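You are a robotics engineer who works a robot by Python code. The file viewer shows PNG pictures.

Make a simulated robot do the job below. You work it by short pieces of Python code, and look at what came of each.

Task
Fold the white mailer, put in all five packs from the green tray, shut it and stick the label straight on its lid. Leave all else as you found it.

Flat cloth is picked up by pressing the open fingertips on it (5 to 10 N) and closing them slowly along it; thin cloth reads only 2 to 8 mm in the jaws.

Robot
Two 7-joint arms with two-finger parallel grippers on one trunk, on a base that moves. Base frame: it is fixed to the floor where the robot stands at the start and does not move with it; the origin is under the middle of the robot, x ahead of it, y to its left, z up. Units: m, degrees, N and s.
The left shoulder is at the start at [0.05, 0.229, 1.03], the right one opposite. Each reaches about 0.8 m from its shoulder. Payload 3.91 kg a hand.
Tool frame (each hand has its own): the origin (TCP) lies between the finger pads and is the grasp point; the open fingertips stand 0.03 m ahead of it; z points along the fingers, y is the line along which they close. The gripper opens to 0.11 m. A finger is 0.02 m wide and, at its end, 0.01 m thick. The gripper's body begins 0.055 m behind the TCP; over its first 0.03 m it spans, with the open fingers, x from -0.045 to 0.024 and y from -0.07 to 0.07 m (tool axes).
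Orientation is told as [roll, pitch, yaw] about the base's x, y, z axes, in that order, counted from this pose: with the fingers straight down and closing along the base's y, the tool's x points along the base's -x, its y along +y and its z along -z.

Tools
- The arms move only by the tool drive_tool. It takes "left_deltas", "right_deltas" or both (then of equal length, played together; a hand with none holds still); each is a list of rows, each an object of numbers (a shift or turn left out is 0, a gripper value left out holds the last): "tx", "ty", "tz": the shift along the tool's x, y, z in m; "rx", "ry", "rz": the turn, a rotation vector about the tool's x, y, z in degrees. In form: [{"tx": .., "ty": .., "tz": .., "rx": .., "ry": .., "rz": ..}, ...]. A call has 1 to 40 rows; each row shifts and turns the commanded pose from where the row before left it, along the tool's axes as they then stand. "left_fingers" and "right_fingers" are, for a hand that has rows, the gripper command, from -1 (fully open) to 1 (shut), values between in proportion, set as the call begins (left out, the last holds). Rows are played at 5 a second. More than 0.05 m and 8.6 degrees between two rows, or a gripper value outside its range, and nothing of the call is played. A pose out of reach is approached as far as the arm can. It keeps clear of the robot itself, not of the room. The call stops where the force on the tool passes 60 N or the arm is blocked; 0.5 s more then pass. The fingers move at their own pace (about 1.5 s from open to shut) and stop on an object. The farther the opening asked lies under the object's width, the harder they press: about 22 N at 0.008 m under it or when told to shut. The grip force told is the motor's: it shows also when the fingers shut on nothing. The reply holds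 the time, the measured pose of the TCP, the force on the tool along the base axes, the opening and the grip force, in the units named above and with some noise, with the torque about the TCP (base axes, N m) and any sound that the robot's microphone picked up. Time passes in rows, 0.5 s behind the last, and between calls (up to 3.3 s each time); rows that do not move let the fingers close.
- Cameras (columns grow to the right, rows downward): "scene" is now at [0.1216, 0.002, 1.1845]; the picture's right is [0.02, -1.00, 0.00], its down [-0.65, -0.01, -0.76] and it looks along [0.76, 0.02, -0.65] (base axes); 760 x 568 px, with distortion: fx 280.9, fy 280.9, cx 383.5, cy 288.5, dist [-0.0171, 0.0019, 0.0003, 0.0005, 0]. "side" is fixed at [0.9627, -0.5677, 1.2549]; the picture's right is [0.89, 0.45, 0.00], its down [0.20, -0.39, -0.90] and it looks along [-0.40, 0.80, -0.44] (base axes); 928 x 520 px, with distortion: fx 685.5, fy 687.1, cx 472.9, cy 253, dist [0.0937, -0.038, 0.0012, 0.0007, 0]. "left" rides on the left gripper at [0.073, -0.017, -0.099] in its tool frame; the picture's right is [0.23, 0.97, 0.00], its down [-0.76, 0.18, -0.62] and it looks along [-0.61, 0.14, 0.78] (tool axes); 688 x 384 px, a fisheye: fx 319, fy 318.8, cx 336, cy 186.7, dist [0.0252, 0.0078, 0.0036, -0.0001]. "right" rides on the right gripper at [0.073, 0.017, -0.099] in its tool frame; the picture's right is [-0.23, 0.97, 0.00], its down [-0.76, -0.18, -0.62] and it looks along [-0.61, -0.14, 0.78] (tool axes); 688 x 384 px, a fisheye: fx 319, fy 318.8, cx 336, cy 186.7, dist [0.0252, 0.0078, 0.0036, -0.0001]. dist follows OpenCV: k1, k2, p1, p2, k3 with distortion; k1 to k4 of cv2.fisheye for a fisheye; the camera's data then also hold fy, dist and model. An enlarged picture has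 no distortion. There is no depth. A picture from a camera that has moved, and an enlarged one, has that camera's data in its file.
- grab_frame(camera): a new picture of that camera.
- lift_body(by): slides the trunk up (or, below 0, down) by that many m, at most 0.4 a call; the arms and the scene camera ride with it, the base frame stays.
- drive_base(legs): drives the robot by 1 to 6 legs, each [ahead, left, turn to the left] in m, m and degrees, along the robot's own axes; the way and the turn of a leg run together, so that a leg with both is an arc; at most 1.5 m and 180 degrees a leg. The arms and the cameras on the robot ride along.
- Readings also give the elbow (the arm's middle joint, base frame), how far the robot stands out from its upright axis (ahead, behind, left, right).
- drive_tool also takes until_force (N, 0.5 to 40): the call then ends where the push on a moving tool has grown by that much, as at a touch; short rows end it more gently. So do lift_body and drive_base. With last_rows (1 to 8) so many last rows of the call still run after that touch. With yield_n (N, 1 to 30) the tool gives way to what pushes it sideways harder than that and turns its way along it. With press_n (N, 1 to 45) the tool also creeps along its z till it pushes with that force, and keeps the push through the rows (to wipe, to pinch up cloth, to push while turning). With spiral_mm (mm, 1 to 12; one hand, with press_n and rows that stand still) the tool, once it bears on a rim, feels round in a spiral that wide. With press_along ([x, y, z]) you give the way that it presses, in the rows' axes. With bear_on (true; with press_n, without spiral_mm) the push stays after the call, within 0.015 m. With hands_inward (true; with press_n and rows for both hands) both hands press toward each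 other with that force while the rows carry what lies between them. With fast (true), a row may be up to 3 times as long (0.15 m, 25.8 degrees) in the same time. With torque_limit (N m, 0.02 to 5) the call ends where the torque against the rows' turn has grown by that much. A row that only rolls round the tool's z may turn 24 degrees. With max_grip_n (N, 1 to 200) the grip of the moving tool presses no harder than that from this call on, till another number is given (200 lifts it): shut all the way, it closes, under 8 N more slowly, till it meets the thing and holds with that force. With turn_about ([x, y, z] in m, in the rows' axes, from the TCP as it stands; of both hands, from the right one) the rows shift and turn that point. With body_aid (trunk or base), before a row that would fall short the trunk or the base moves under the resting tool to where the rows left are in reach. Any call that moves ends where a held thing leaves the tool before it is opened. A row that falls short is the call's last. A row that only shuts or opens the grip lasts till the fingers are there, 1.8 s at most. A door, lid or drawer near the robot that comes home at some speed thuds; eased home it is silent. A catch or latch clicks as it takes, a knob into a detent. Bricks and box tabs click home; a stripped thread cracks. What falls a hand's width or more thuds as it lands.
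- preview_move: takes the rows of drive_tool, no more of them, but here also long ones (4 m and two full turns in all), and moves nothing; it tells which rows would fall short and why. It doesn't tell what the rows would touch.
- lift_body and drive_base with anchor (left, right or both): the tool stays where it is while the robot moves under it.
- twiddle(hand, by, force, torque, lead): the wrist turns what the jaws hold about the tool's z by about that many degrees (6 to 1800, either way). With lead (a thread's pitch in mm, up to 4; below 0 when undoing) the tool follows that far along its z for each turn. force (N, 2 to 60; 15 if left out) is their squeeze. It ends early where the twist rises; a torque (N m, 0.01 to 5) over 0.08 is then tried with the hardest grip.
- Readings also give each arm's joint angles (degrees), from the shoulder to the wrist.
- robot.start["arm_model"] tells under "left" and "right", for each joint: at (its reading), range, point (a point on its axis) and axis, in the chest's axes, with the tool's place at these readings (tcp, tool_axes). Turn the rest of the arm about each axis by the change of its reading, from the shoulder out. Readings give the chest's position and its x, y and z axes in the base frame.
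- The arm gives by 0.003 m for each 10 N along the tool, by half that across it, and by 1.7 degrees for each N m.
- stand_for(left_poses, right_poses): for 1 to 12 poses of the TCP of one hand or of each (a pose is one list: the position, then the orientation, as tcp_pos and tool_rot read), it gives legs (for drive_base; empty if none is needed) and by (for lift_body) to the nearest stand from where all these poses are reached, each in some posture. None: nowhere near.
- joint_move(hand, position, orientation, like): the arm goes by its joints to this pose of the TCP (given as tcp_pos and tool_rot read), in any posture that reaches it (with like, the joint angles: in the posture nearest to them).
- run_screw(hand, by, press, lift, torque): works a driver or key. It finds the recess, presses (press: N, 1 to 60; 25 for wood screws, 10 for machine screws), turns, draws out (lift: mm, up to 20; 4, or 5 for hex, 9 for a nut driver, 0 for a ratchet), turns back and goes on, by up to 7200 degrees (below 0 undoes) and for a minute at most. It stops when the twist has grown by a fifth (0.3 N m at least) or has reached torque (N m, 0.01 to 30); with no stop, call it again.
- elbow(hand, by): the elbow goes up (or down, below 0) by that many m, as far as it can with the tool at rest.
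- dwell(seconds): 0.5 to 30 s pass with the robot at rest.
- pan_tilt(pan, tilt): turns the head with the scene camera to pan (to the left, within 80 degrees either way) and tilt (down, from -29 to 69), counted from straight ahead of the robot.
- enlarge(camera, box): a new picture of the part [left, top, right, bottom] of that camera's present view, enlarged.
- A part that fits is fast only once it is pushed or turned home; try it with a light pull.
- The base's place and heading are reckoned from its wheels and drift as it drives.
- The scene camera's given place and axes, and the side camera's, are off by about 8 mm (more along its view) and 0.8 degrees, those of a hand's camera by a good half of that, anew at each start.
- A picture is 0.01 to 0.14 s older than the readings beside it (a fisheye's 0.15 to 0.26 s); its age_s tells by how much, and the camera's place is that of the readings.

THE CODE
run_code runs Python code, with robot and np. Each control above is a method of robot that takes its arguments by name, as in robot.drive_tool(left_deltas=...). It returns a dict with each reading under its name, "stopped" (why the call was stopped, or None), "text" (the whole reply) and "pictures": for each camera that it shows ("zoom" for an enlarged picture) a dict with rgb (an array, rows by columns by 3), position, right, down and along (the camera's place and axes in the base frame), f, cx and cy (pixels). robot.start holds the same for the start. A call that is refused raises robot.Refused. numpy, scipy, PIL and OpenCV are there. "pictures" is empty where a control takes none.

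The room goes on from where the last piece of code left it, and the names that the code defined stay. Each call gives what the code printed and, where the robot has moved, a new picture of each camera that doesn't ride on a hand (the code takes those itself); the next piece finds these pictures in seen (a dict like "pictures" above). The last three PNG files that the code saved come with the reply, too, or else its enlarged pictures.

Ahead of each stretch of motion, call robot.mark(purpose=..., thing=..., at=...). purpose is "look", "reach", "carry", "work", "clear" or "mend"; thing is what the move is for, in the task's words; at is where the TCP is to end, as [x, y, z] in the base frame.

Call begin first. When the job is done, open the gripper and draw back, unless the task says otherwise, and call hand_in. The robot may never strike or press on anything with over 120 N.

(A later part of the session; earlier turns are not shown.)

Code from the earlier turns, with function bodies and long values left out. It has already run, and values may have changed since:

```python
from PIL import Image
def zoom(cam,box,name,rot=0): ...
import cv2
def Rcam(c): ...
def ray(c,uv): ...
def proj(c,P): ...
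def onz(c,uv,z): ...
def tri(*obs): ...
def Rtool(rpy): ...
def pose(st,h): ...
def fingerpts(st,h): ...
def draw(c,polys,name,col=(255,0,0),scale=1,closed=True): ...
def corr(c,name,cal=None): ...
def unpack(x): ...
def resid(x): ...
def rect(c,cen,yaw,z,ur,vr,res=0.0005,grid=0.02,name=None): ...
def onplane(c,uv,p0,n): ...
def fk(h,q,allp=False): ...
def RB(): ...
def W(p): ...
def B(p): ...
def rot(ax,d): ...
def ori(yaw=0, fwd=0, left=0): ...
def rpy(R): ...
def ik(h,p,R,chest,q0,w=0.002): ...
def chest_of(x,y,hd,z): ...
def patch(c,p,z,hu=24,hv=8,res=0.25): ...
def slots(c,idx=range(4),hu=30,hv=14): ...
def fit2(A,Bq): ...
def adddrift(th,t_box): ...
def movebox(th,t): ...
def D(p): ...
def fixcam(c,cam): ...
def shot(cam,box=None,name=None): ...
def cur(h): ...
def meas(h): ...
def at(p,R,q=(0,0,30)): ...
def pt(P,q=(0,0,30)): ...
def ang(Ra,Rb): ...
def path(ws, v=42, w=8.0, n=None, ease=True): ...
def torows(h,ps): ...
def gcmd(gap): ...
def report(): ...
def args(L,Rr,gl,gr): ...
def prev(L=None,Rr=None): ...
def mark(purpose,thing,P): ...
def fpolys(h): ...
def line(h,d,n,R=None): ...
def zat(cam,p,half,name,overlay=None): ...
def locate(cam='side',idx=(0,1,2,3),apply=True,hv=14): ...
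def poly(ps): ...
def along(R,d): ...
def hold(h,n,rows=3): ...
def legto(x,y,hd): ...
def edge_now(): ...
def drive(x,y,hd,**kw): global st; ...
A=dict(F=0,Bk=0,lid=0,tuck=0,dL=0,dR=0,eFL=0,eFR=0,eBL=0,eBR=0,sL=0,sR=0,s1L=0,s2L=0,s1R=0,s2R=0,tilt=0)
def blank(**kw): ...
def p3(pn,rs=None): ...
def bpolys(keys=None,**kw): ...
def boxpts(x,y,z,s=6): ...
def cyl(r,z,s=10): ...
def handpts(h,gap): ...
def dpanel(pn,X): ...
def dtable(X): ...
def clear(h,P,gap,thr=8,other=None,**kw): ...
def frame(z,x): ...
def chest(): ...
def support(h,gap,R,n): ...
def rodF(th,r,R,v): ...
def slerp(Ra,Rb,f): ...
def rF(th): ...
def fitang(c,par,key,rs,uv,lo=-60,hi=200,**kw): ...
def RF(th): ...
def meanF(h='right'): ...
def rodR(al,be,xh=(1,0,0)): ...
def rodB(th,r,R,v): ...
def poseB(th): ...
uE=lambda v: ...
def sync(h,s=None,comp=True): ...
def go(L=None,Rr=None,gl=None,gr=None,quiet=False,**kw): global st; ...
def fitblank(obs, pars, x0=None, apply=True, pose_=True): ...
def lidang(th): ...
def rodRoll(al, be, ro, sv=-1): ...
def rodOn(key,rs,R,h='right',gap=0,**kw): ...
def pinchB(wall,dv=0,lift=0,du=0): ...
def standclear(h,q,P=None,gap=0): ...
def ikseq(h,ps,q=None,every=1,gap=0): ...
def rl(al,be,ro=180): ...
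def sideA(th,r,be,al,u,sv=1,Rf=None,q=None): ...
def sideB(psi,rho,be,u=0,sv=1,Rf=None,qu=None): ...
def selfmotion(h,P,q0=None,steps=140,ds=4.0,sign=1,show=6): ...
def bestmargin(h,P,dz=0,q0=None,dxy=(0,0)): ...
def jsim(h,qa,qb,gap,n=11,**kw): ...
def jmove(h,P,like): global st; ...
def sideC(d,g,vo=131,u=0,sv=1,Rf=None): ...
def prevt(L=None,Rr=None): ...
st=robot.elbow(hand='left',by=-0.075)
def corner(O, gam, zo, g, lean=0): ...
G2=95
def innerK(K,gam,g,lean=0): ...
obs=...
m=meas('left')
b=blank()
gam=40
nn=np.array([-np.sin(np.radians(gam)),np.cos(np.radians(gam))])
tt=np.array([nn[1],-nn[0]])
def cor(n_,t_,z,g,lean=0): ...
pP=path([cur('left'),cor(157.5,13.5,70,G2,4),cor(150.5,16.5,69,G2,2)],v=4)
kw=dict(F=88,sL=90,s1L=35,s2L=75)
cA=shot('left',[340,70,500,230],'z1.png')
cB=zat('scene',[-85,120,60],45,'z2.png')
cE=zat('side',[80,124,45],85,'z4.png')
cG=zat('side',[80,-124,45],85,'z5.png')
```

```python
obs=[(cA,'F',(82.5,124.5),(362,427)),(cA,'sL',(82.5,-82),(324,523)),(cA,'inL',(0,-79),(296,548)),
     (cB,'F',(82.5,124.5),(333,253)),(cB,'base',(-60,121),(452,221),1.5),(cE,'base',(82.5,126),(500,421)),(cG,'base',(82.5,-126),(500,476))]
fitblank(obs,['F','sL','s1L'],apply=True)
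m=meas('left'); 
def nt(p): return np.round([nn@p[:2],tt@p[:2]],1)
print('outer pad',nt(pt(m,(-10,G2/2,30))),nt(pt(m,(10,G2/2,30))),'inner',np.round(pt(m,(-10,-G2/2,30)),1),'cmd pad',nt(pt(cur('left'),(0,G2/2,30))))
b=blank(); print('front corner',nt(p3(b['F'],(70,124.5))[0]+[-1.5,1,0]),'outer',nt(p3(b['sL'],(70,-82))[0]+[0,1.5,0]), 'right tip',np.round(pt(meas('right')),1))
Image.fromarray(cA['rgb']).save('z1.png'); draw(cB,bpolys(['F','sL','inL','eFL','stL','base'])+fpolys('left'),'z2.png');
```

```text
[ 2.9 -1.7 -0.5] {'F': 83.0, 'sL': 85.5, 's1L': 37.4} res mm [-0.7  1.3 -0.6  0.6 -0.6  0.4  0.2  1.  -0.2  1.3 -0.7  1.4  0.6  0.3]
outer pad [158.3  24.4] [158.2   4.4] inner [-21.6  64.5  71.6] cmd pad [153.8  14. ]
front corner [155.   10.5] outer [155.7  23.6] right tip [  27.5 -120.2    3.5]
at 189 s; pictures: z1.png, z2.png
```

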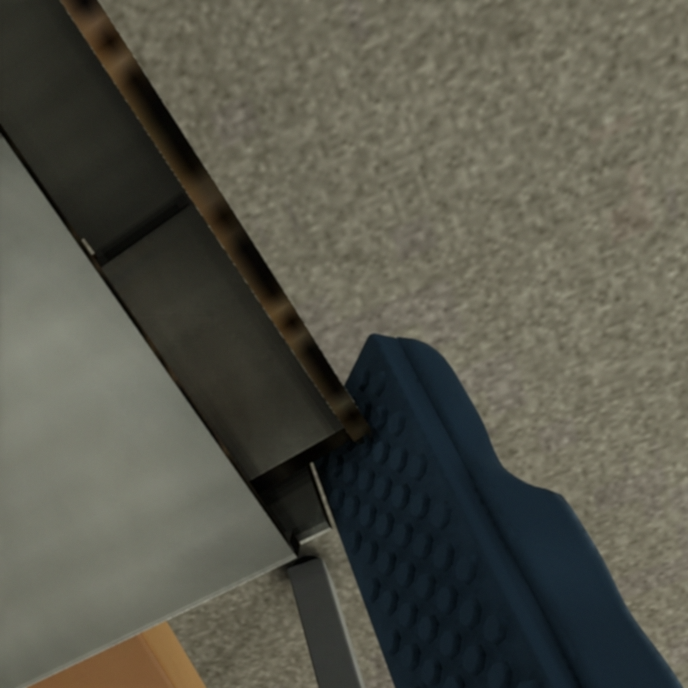

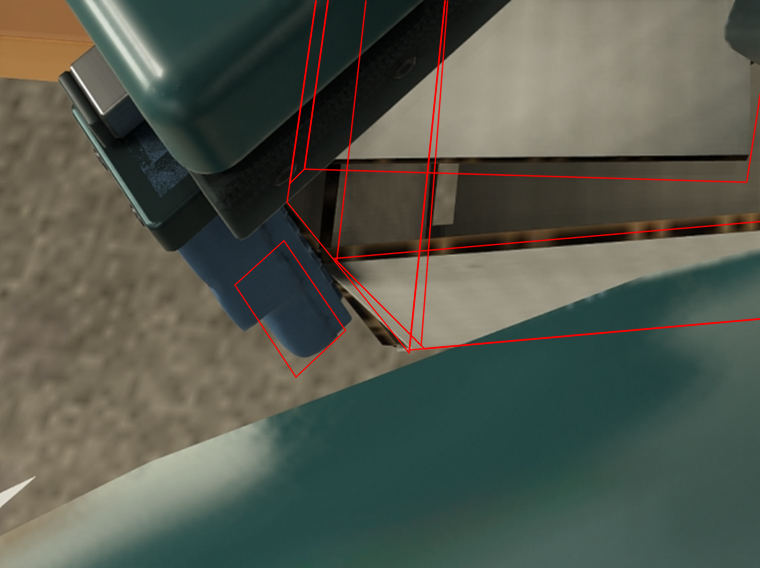

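```python
pP=path([cur('left'),cor(150.5,19,69,G2,2),cor(148,20,66,G2,1),cor(148,20,52,G2,0)],v=4)
mark('work','left inner wall and front wall of the mailer',pP[-1]); go(pP,None,until_force=14)
cA=shot('left',[300,50,520,270],'z1.png')
cB=zat('scene',[-75,110,60],60,'z2.png',bpolys(['F','sL','base'],F=89,sL=90))
cE=zat('side',[80,124,45],85,'z3.png',bpolys(['Bk','base'],Bk=90.5))
```

```text
t 190.9 stopped: None
left tcp [-52.6  91.2  84.1] tip [-52.5  91.4  54.1] err [-3.3  1.3  2.1] 0.5 F [-0.8  1.3  2.7] M [-0.06 -0.02  0.02] gap 0.0953 grip 0.4 q [  58   34  -79  130   65 -101  136]
right tcp [  27.  -120.3   33.4] tip [  27.3 -120.2    3.4] err [-0.4 -0.5  7.3] 0.4 F [-0.6 -4.6 26.9] M [-0.08 -0.09 -0.22] gap 0.0024 grip 22.3 q [  66   36  -88  110 -113   85 -108]
   | right_still pressing with: 25
   | left joints allow a turn about the tool's z of: [320.0, -40.0]
   | stops so far: 1, the hardest at 79 N
at 191 s; pictures: scene, side, z1.png, z2.png, z3.png
```

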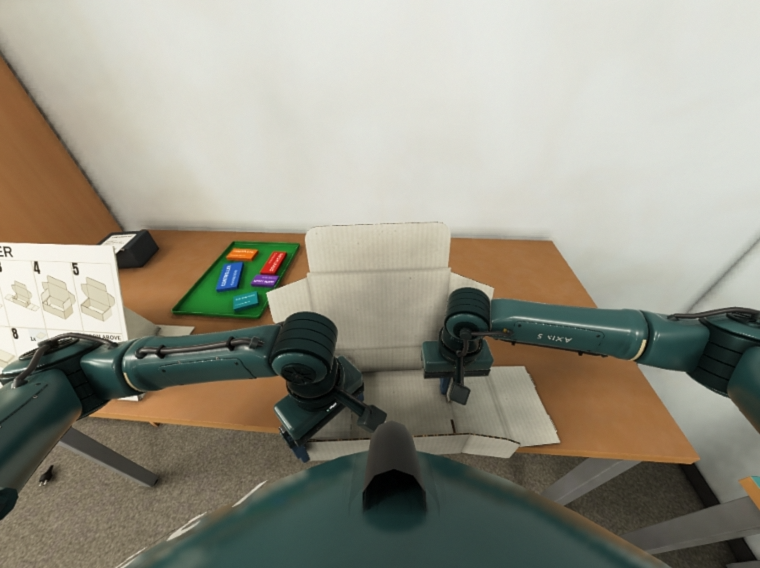

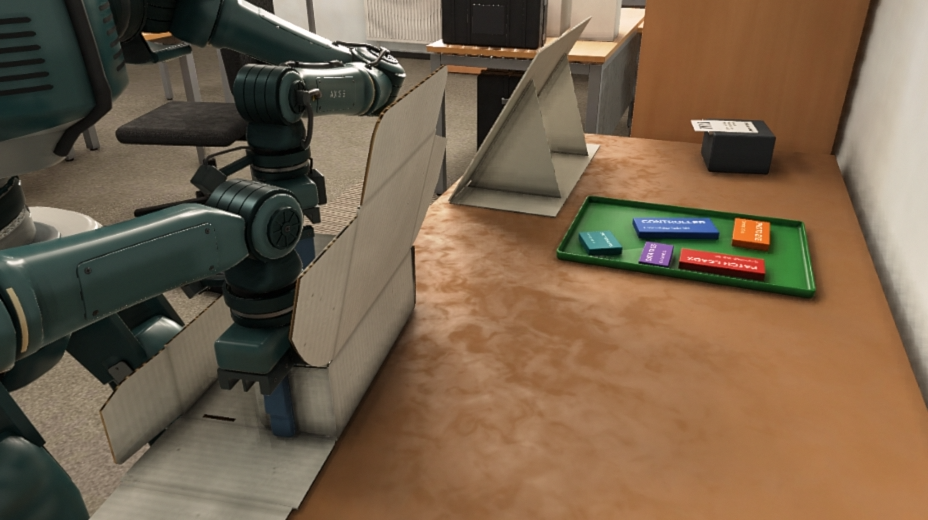

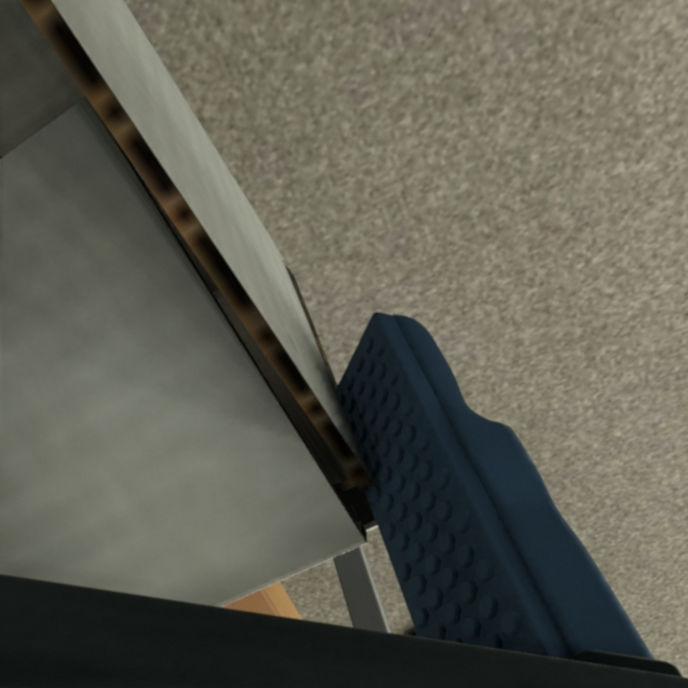

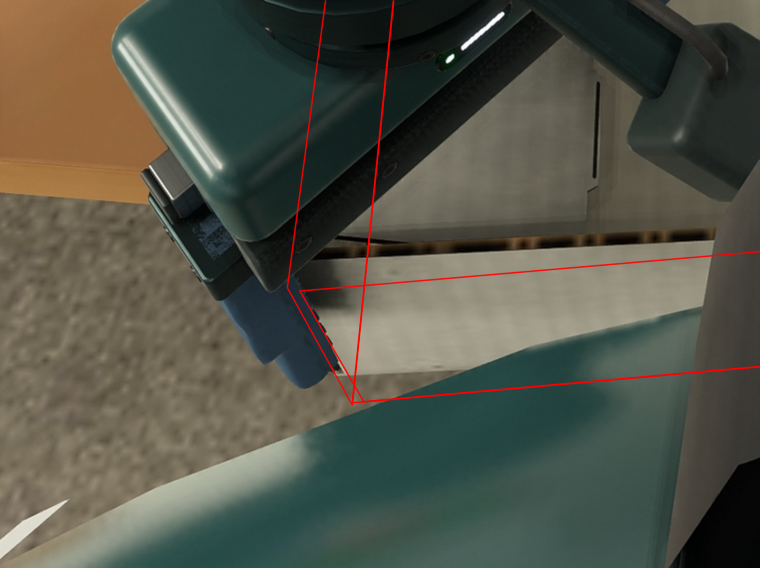

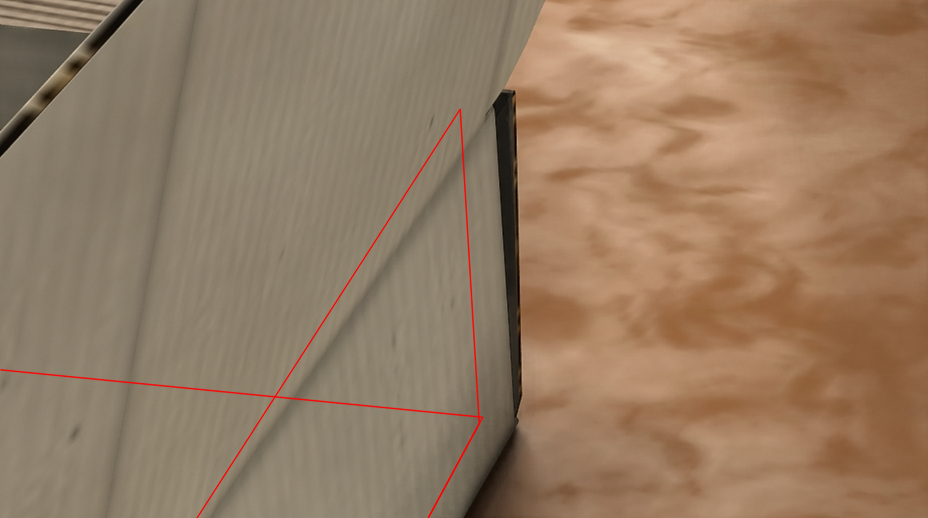

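```python
cG=zat('side',[80,-124,45],85,'z5.png'); cA2=shot('left',[370,170,470,270],'z1.png'); cL=shot('left',None,None); 
Image.fromarray(cv2.resize(cL['rgb'],None,fx=1.5,fy=1.5,interpolation=cv2.INTER_CUBIC)).save('z3.png')
```

```text
at 191 s; pictures: z5.png, z1.png, z3.png
```

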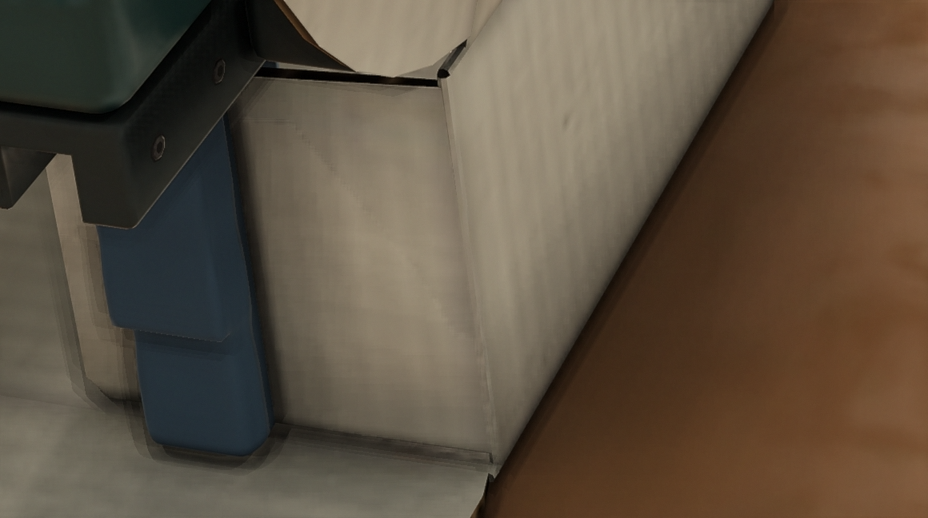

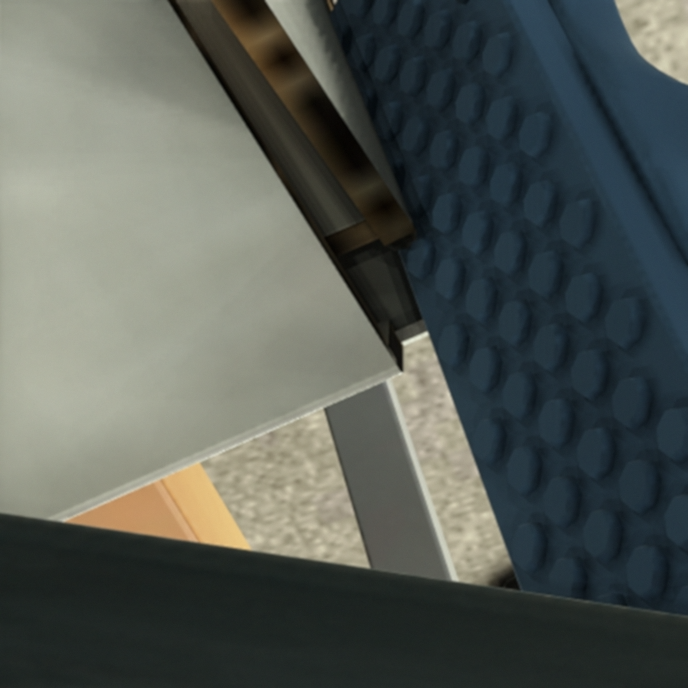

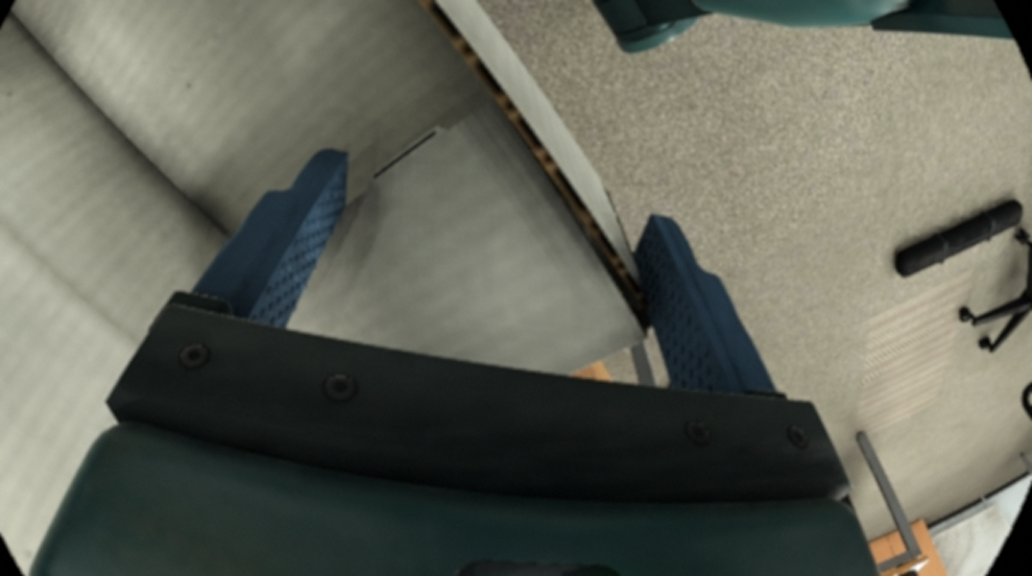

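```python
A.update(F=89,sL=85.5,s1L=38,s2L=88)
obs=[(cA2,'F',(82.5,124.5),(400,232)),(cA2,'inL',(0,-79),(400,366)),(cA2,'sL',(82.5,-82),(427,327)),(cL,'inL',(81,-76),(486/1.5,103/1.5)),
     (cB,'F',(0,124.5),(342,373)),(cB,'F',(82.5,40),(640,238)),(cB,'inL',(81,-76),(586,219)),(cE,'base',(82.5,126),(517,421)),(cG,'base',(82.5,-126),(496,474))]
obs=[o for o in obs if o[2]!=(82.5,40)]
fitblank(obs,['F','sL','s1L','s2L'],apply=True)
m=meas('left'); print('yaw',np.degrees(np.arctan2(-m[1][0,1],m[1][1,1])))
print('outer pad',nt(pt(m,(-10,G2/2,30))),nt(pt(m,(10,G2/2,30))),'inner',np.round(pt(m,(-10,-G2/2,30)),1),'cmd pad',nt(pt(cur('left'),(0,G2/2,30))))
b=blank(); print('front corner',nt(p3(b['F'],(80,124.5))[0]+[-1.5,1,0]),'outer',nt(p3(b['sL'],(80,-82))[0]+[0,1.5,0]), 'right tip',np.round(pt(meas('right')),1),'inner end',np.round(p3(b['inL'],(81,0)),1))
draw(cA2,bpolys(['F','sL','inL','eFL','stL'])+fpolys('left'),'z1.png'); draw(cB,bpolys(['F','sL','inL','eFL','stL','base'])+fpolys('left'),'z2.png');
```

```text
[ 3.1  2.8 -1.7] {'F': 88.4, 'sL': 87.1, 's1L': 5.5, 's2L': 98.0} res mm [ 0.9  1.9  1.   3.8  0.3  0.2 -2.2  2.2  1.6  0.4  3.   2.1 -0.6  0.4 -0.1 -0.7]
yaw 41.80463962780147
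outer pad [151.7  19.9] [151.1  -0.1] inner [-19.   58.2  54. ] cmd pad [148.3  11.6]
front corner [150.9  15.4] outer [154.6  22.7] right tip [  27.8 -122.2    3.4] inner end [[ 0.  51.7 76. ]]
at 191 s; pictures: z1.png, z2.png
```

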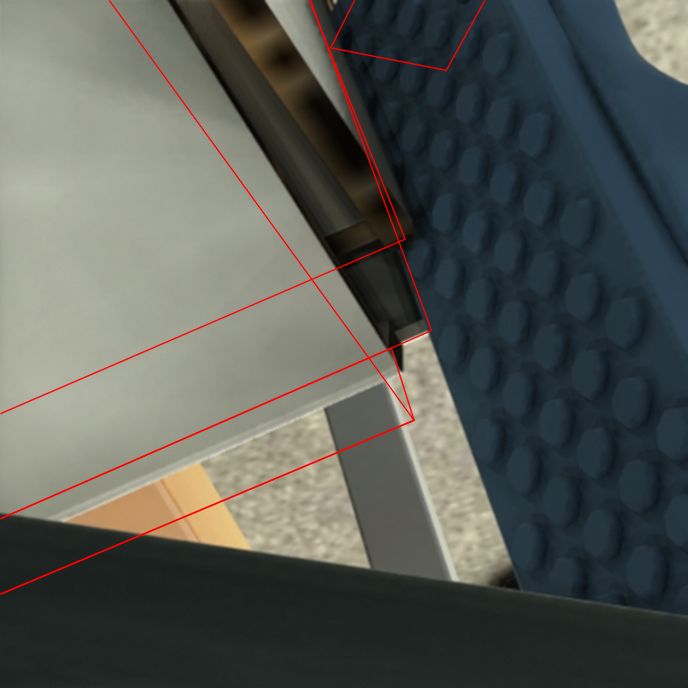

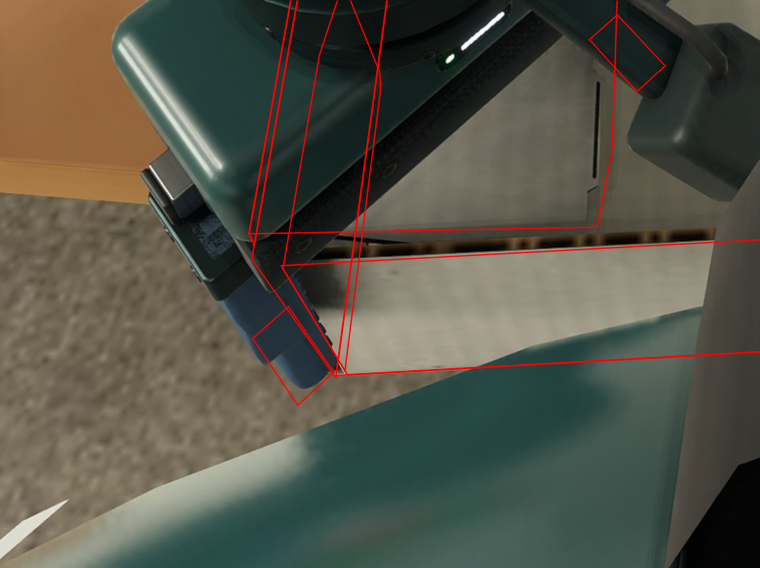

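```python
A.update(F=89,sL=85.5,s1L=38,s2L=88)
obs=[(cA2,'F',(82.5,124.5),(400,232)),(cA2,'inL',(0,-79),(400,366)),(cA2,'sL',(82.5,-82),(427,327)),(cL,'inL',(84,-57),(440/1.5,127/1.5)),
     (cB,'F',(0,124.5),(342,373)),(cB,'inL',(84,-57),(598,186)),(cE,'base',(82.5,126),(517,421)),(cG,'base',(82.5,-126),(496,474))]
fitblank(obs,['F','sL','s1L','s2L'],apply=True)
m=meas('left'); print('yaw',np.degrees(np.arctan2(-m[1][0,1],m[1][1,1])))
print('outer pad',nt(pt(m,(-10,G2/2,30))),nt(pt(m,(10,G2/2,30))),'inner',np.round(pt(m,(-10,-G2/2,30)),1),'cmd pad',nt(pt(cur('left'),(0,G2/2,30))))
b=blank(); print('front corner',nt(p3(b['F'],(80,124.5))[0]+[-1.5,1,0]),'outer',nt(p3(b['sL'],(80,-82))[0]+[0,1.5,0]), 'right tip',np.round(pt(meas('right')),1),'inner end',np.round(p3(b['inL'],(81,0)),1))
draw(cL,bpolys(['F','sL','inL','stL'])+fpolys('left'),'z1.png',scale=1.5); draw(cB,bpolys(['F','sL','inL','eFL','stL','base'])+fpolys('left'),'z2.png');
cA3=shot('left',[170,50,330,210],'z3.png')
```

```text
[0.1 0.  0. ] {'F': 88.4, 'sL': 87.1, 's1L': 32.3, 's2L': 89.4} res mm [ 0.9  1.9 -0.7  1.3  0.3  0.3 -1.5 -0.1  1.6  0.4 -0.2  1.2 -0.5  0.3  0.1 -0.8]
yaw 41.77461770355758
outer pad [151.8  19.9] [151.1  -0.1] inner [-19.   58.2  54. ] cmd pad [148.3  11.5]
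front corner [150.9  15.4] outer [154.6  22.7] right tip [  27.6 -122.3    3.4] inner end [[ 0.  57.3 50.9]]
at 191 s; pictures: z1.png, z2.png, z3.png
```

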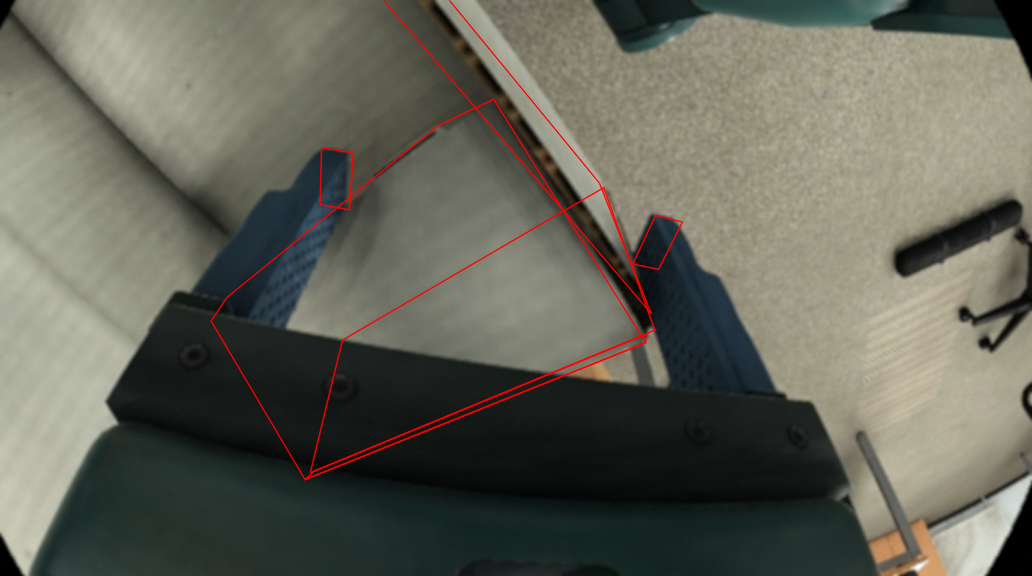

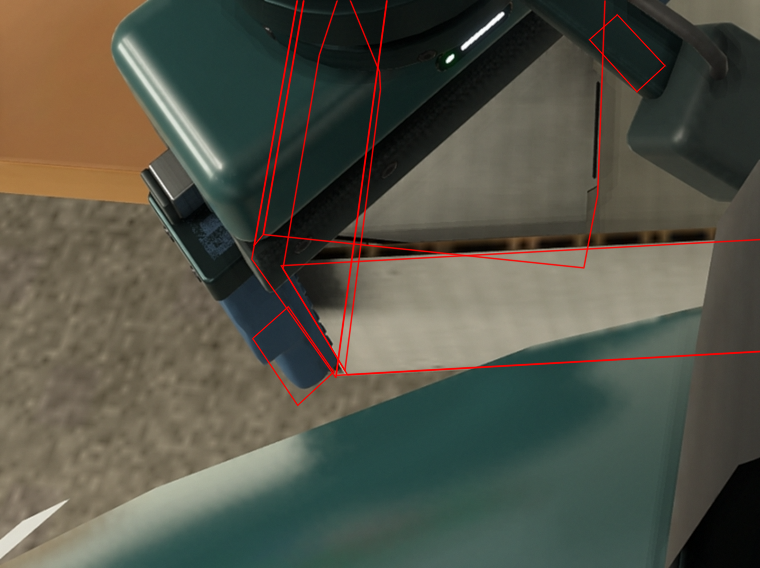

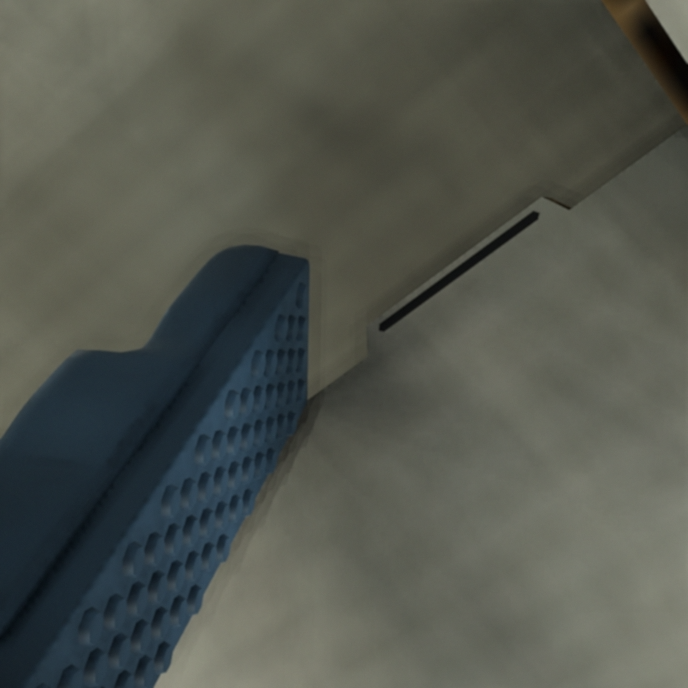

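```python
gam=36; nn=np.array([-np.sin(np.radians(gam)),np.cos(np.radians(gam))]); tt=np.array([nn[1],-nn[0]])
Kc=pt(cur('left'),(-10,-G2/2,30)); print(np.round(Kc,1))
P1=innerK((-20,60,54),41.5,110); P2=innerK((-18.5,61,54),36,110)
print(nt(pt(P1,(0,55,30))),nt(pt(P2,(0,55,30))))
mark('work','left inner wall and front wall of the mailer',P2)
go([P1,P1]+path([P1,P2],n=2,ease=False),None,gl=110)
cA=shot('left',[340,90,560,310],'z1.png')
m=meas('left'); print('outer pad',nt(pt(m,(-10,55,30))),nt(pt(m,(10,55,30))),'inner',np.round(pt(m,(-10,-55,30)),1))
cL=shot('left',None,None); draw(cL,bpolys(['F','sL','inL','stL'],F=85)+fpolys('left'),'z2.png',scale=1.5);
```

```text
[-15.9  56.7  52. ]
[168.8  -1.4] [170.2  10.9]
t 192.1 stopped: None
left tcp [-60.1 100.2  85.1] tip [-60.  100.4  55.1] err [-1.2  0.6  1.1] 0.4 F [-1.6 -1.3  0.7] M [-0.1  -0.   -0.07] gap 0.1101 grip 0.1 q [  59   37  -79  132   66 -100  130]
right tcp [  27.5 -123.2   33.7] tip [  27.9 -123.2    3.7] err [-0.2 -1.4  7.6] 0.3 F [-1.1 -3.8 24.4] M [-0.03 -0.03 -0.2 ] gap 0.0024 grip 22.2 q [  66   36  -88  110 -113   85 -108]
   | right_still pressing with: 25
   | left joints allow a turn about the tool's z of: [310.0, -50.0]
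   | stops so far: 1, the hardest at 79 N
outer pad [171.5  20.5] [171.5   0.5] inner [-19.6  61.8  55. ]
at 192 s; pictures: scene, side, z1.png, z2.png
```

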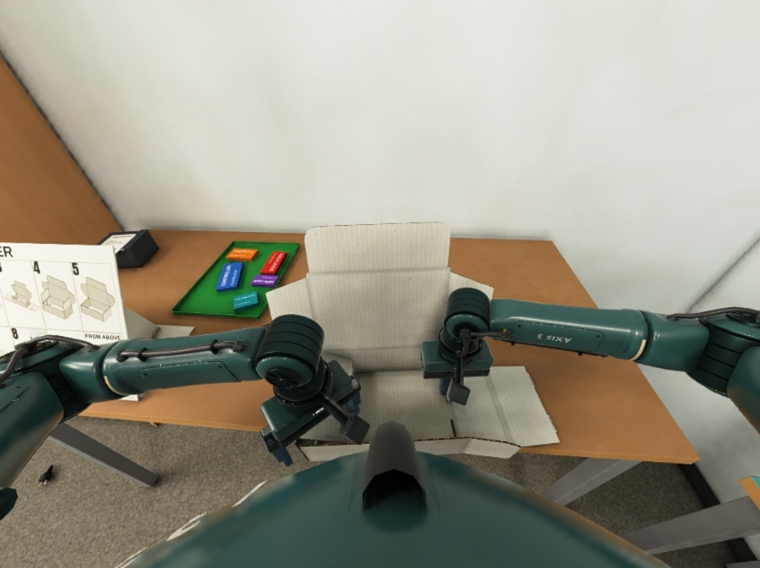

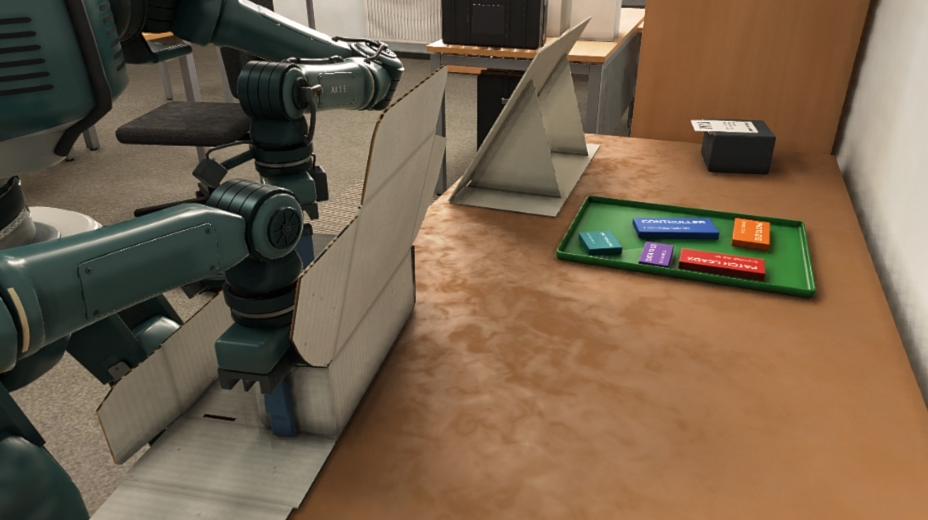

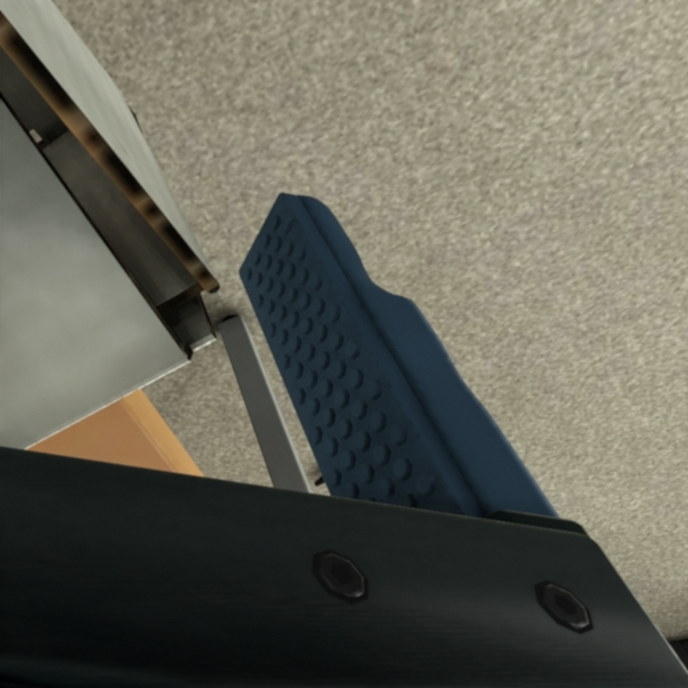

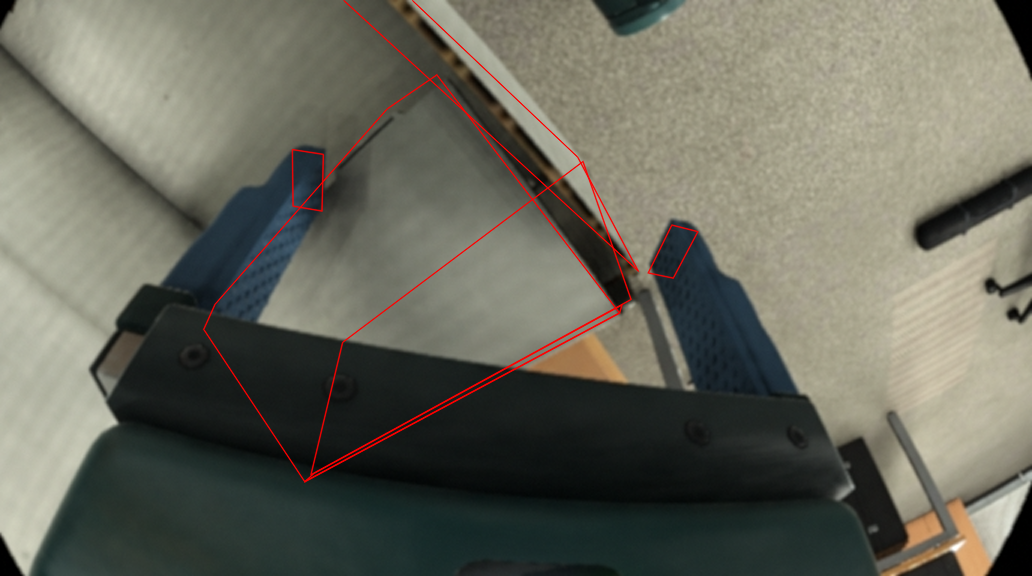

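```python
pP=path([cur('left'),cor(168.5,10,52,110),cor(151+17,8.5,44,110)],n=4,ease=False)
mark('work','left inner wall and front wall of the mailer',pP[-1]); go(pP,None,gl=76)
m=meas('left'); print('outer pad',nt(pt(m,(-10,38,30))),nt(pt(m,(10,38,30))),'inner',np.round(pt(m,(-10,-38,30)),1))
cA=shot('left',[290,90,510,310],'z1.png')
cL=shot('left',None,None); draw(cL,bpolys(['F','sL','inL','stL'],F=88,sL=90,s1L=42,s2L=90)+fpolys('left'),'z2.png',scale=1.5);
cE=zat('side',[80,124,45],85,'z3.png',bpolys(['Bk','base'],Bk=90.5))
```

```text
t 193.2 stopped: None
left tcp [-63.1 100.2  76.9] tip [-63.1 100.8  46.9] err [-3.6  3.8  2.9] 1.2 F [-3.4  6.4  6.2] M [ 0.09  0.02 -0.02] gap 0.0776 grip 3.1 q [  58   36  -80  132   64 -101  130]
right tcp [  27.6 -123.1   33.7] tip [  27.8 -123.1    3.7] err [-0.2 -1.3  7.6] 0.3 F [-0.7 -4.2 27.2] M [ 0.    0.05 -0.21] gap 0.0024 grip 21.8 q [  66   36  -88  110 -113   85 -108]
   | right_still pressing with: 25
   | left joints allow a turn about the tool's z of: [310.0, -50.0]
   | stops so far: 1, the hardest at 79 N
outer pad [156.6  18.3] [156.6  -1.7] inner [-32.7  75.9  46.4]
at 193 s; pictures: scene, side, z1.png, z2.png, z3.png
```

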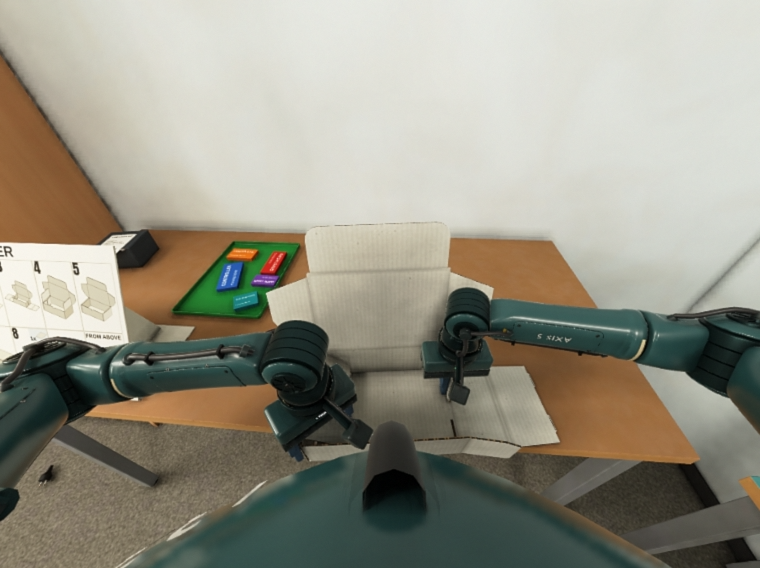

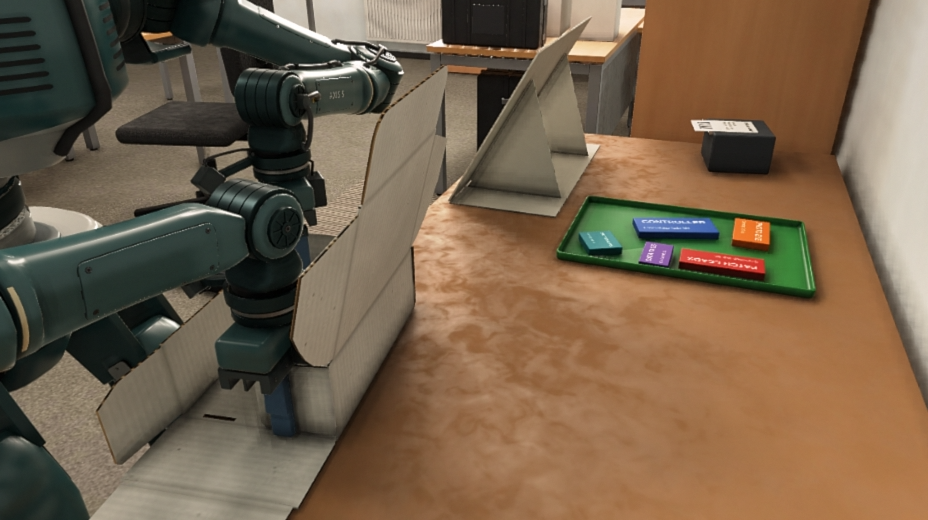

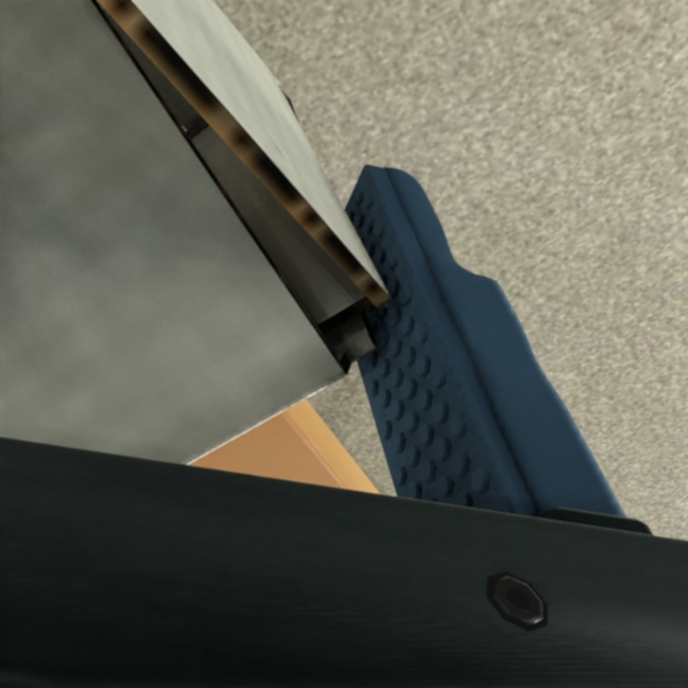

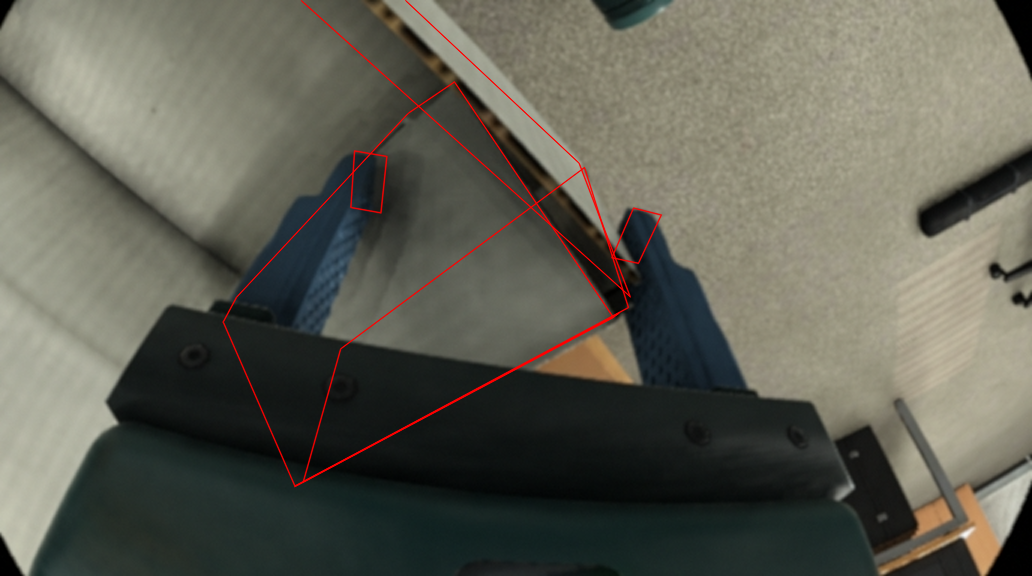

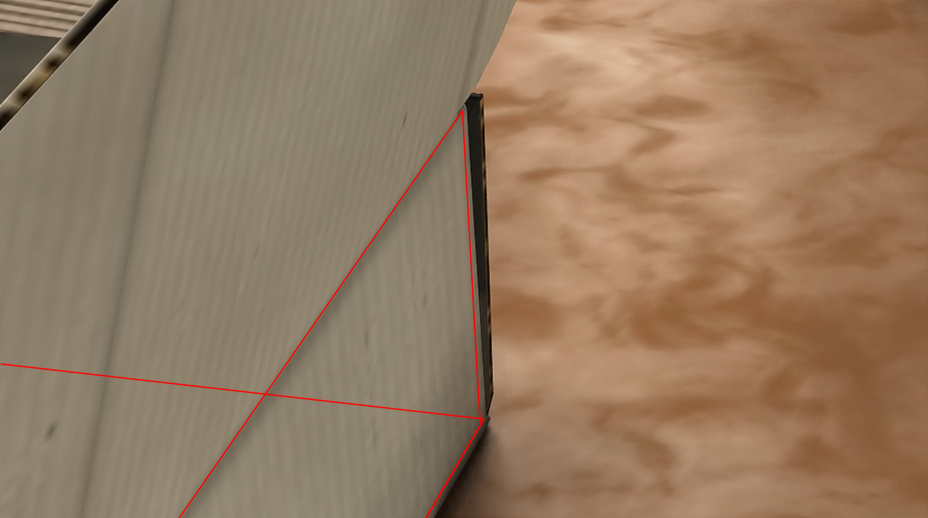

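```python
c0=cur('left'); c1=cor(153,9,26,50)
pP=[(c0[0]+(c1[0]-c0[0])*np.array([f,f,fz]),c1[1]) for f,fz in((0.4,0.25),(0.85,0.55),(1,0.85),(1,1))]
mark('work','left inner wall of the mailer',pP[-1]); go(pP,None,gl=50)
m=meas('left'); print('outer pad',nt(pt(m,(-10,25,30))),nt(pt(m,(10,25,30))),'inner',np.round(pt(m,(-10,-25,30)),1))
cL=shot('left',None,None); draw(cL,bpolys(['F','sL','inL','stL'],F=87,sL=89,s1L=67,s2L=90)+fpolys('left'),'z2.png',scale=1.5);
cE=zat('side',[80,124,45],85,'z3.png',bpolys(['Bk','base'],Bk=90.5))
```

```text
t 194.5 stopped: stopped in row 4 (left hand): the held thing left the tool; the commanded pose is now the measured one
left tcp [-70.1 110.   58.9] tip [-70.  110.5  28.9] err [-2.1  1.2  2.9] 0.9 F [-0.4 -1.8 -0.4] M [-0.05  0.02 -0.03] gap 0.0498 grip 1.2 q [ 56  40 -82 133  61 -98 129]
right tcp [  27.6 -123.2   33.7] tip [  27.9 -123.2    3.7] err [-0.1 -1.4  7.6] 0.1 F [-1.1 -4.7 25.4] M [-0.06  0.06 -0.18] gap 0.0024 grip 22.5 q [  66   36  -88  110 -113   85 -108]
   | right_still pressing with: 25
   | left joints allow a turn about the tool's z of: [320.0, -50.0]
   | stops so far: 1, the hardest at 79 N
   | stopped in row 4 (left hand): the held thing left the tool; the commanded pose is now the measured one
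outer pad [155.5  18.4] [155.5  -1.6] inner [-47.2  96.1  28.8]
at 195 s; pictures: scene, side, z2.png, z3.png
```

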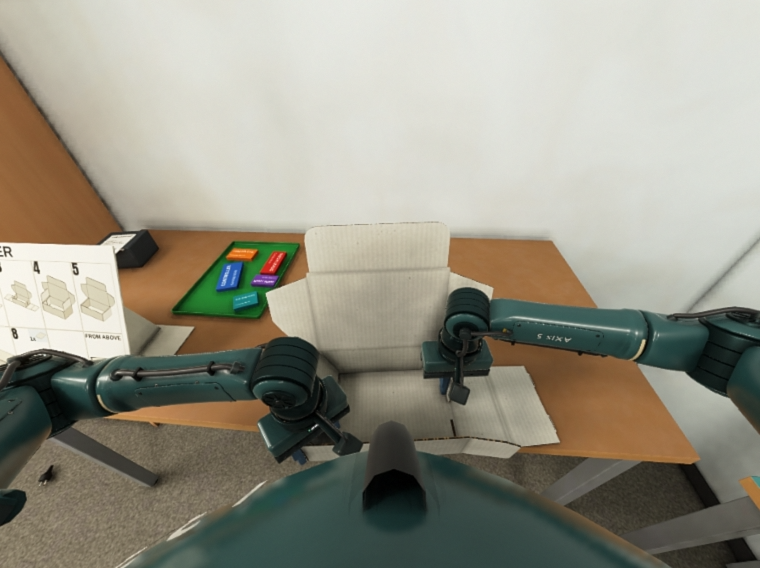

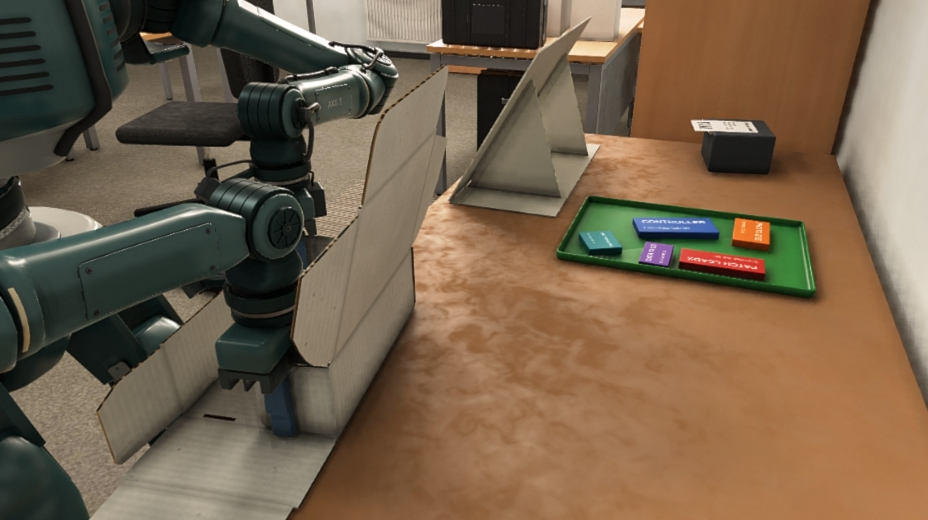

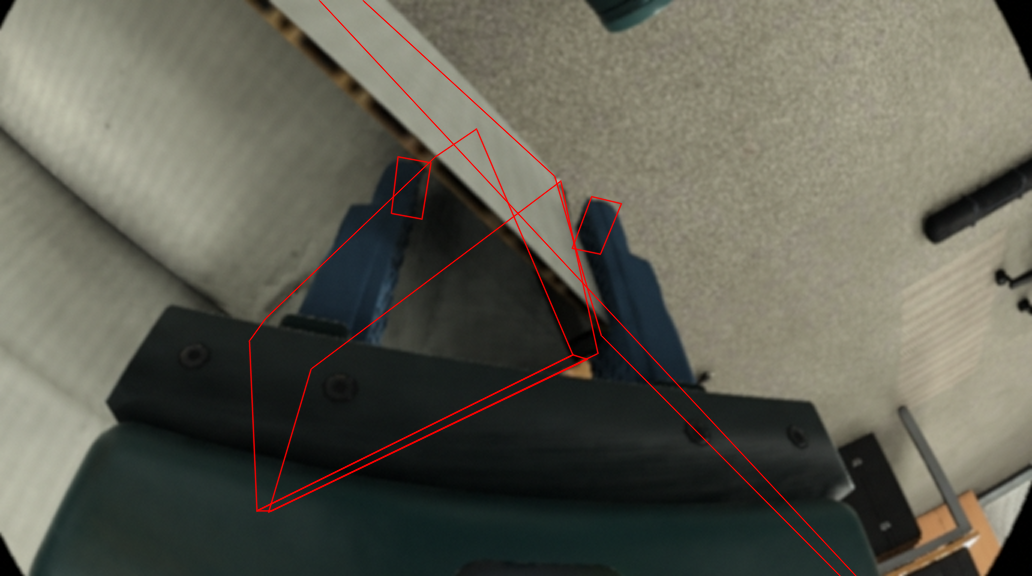

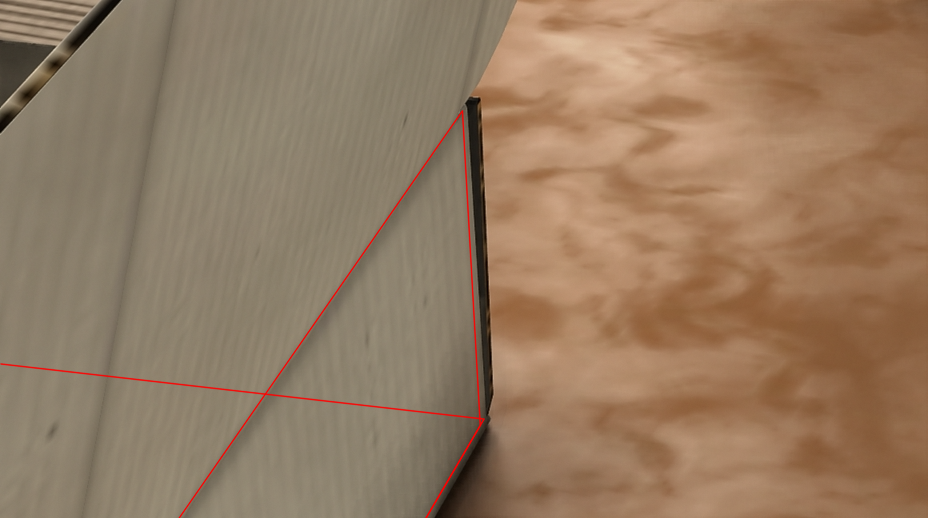

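```python
c0=cur('left'); c1=cor(153,10,19,21)
pP=[(c0[0]+(c1[0]-c0[0])*np.array([f,f,fz]),c1[1]) for f,fz in((0.35,0.4),(0.8,0.8),(1,1),(1,1),(1,1))]
mark('work','left inner wall of the mailer',pP[-1]); go(pP,None,gl=0)
g=st['left_finger_gap']*500; m=meas('left'); print('outer pad',nt(pt(m,(-10,g,30))),nt(pt(m,(10,g,30))),'inner',np.round(pt(m,(-10,-g,30)),1))
cL=shot('left',None,None); draw(cL,bpolys(['F','sL','inL','stL'],F=87,sL=90,s1L=90,s2L=90)+fpolys('left'),'z2.png',scale=1.5);
cE=zat('side',[80,124,45],85,'z3.png',bpolys(['Bk','base'],Bk=90.5))
cS=zat('scene',[20,110,30],70,'z1.png',bpolys(['base','inL'],sL=90,s1L=90,s2L=90))
```

```text
t 195.8 stopped: None
left tcp [-78.3 123.3  54.1] tip [-78.  123.6  24.1] err [-2.6  2.2  5.1] 1.0 F [-6.   7.2 10.8] M [-0.19 -0.13 -0.22] gap 0.0197 grip 22.2 q [ 54  42 -83 135  59 -96 128]
right tcp [  27.7 -123.1   33.7] tip [  27.9 -123.1    3.7] err [-0.1 -1.3  7.6] 0.2 F [-0.2 -4.3 25.1] M [-0.06  0.01 -0.19] gap 0.0024 grip 22.2 q [  66   36  -88  110 -113   85 -108]
   | left_mean force: [-5.93, 4.12, 10.88]
   | right_mean force: [0.93, -4.06, 25.39]
   | right_still pressing with: 25
   | left joints allow a turn about the tool's z of: [320.0, -60.0]
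   | stops so far: 1, the hardest at 79 N
outer pad [155.5  19.7] [155.7  -0.3] inner [-64.1 121.3  24.2]
at 196 s; pictures: scene, side, z2.png, z3.png, z1.png
```

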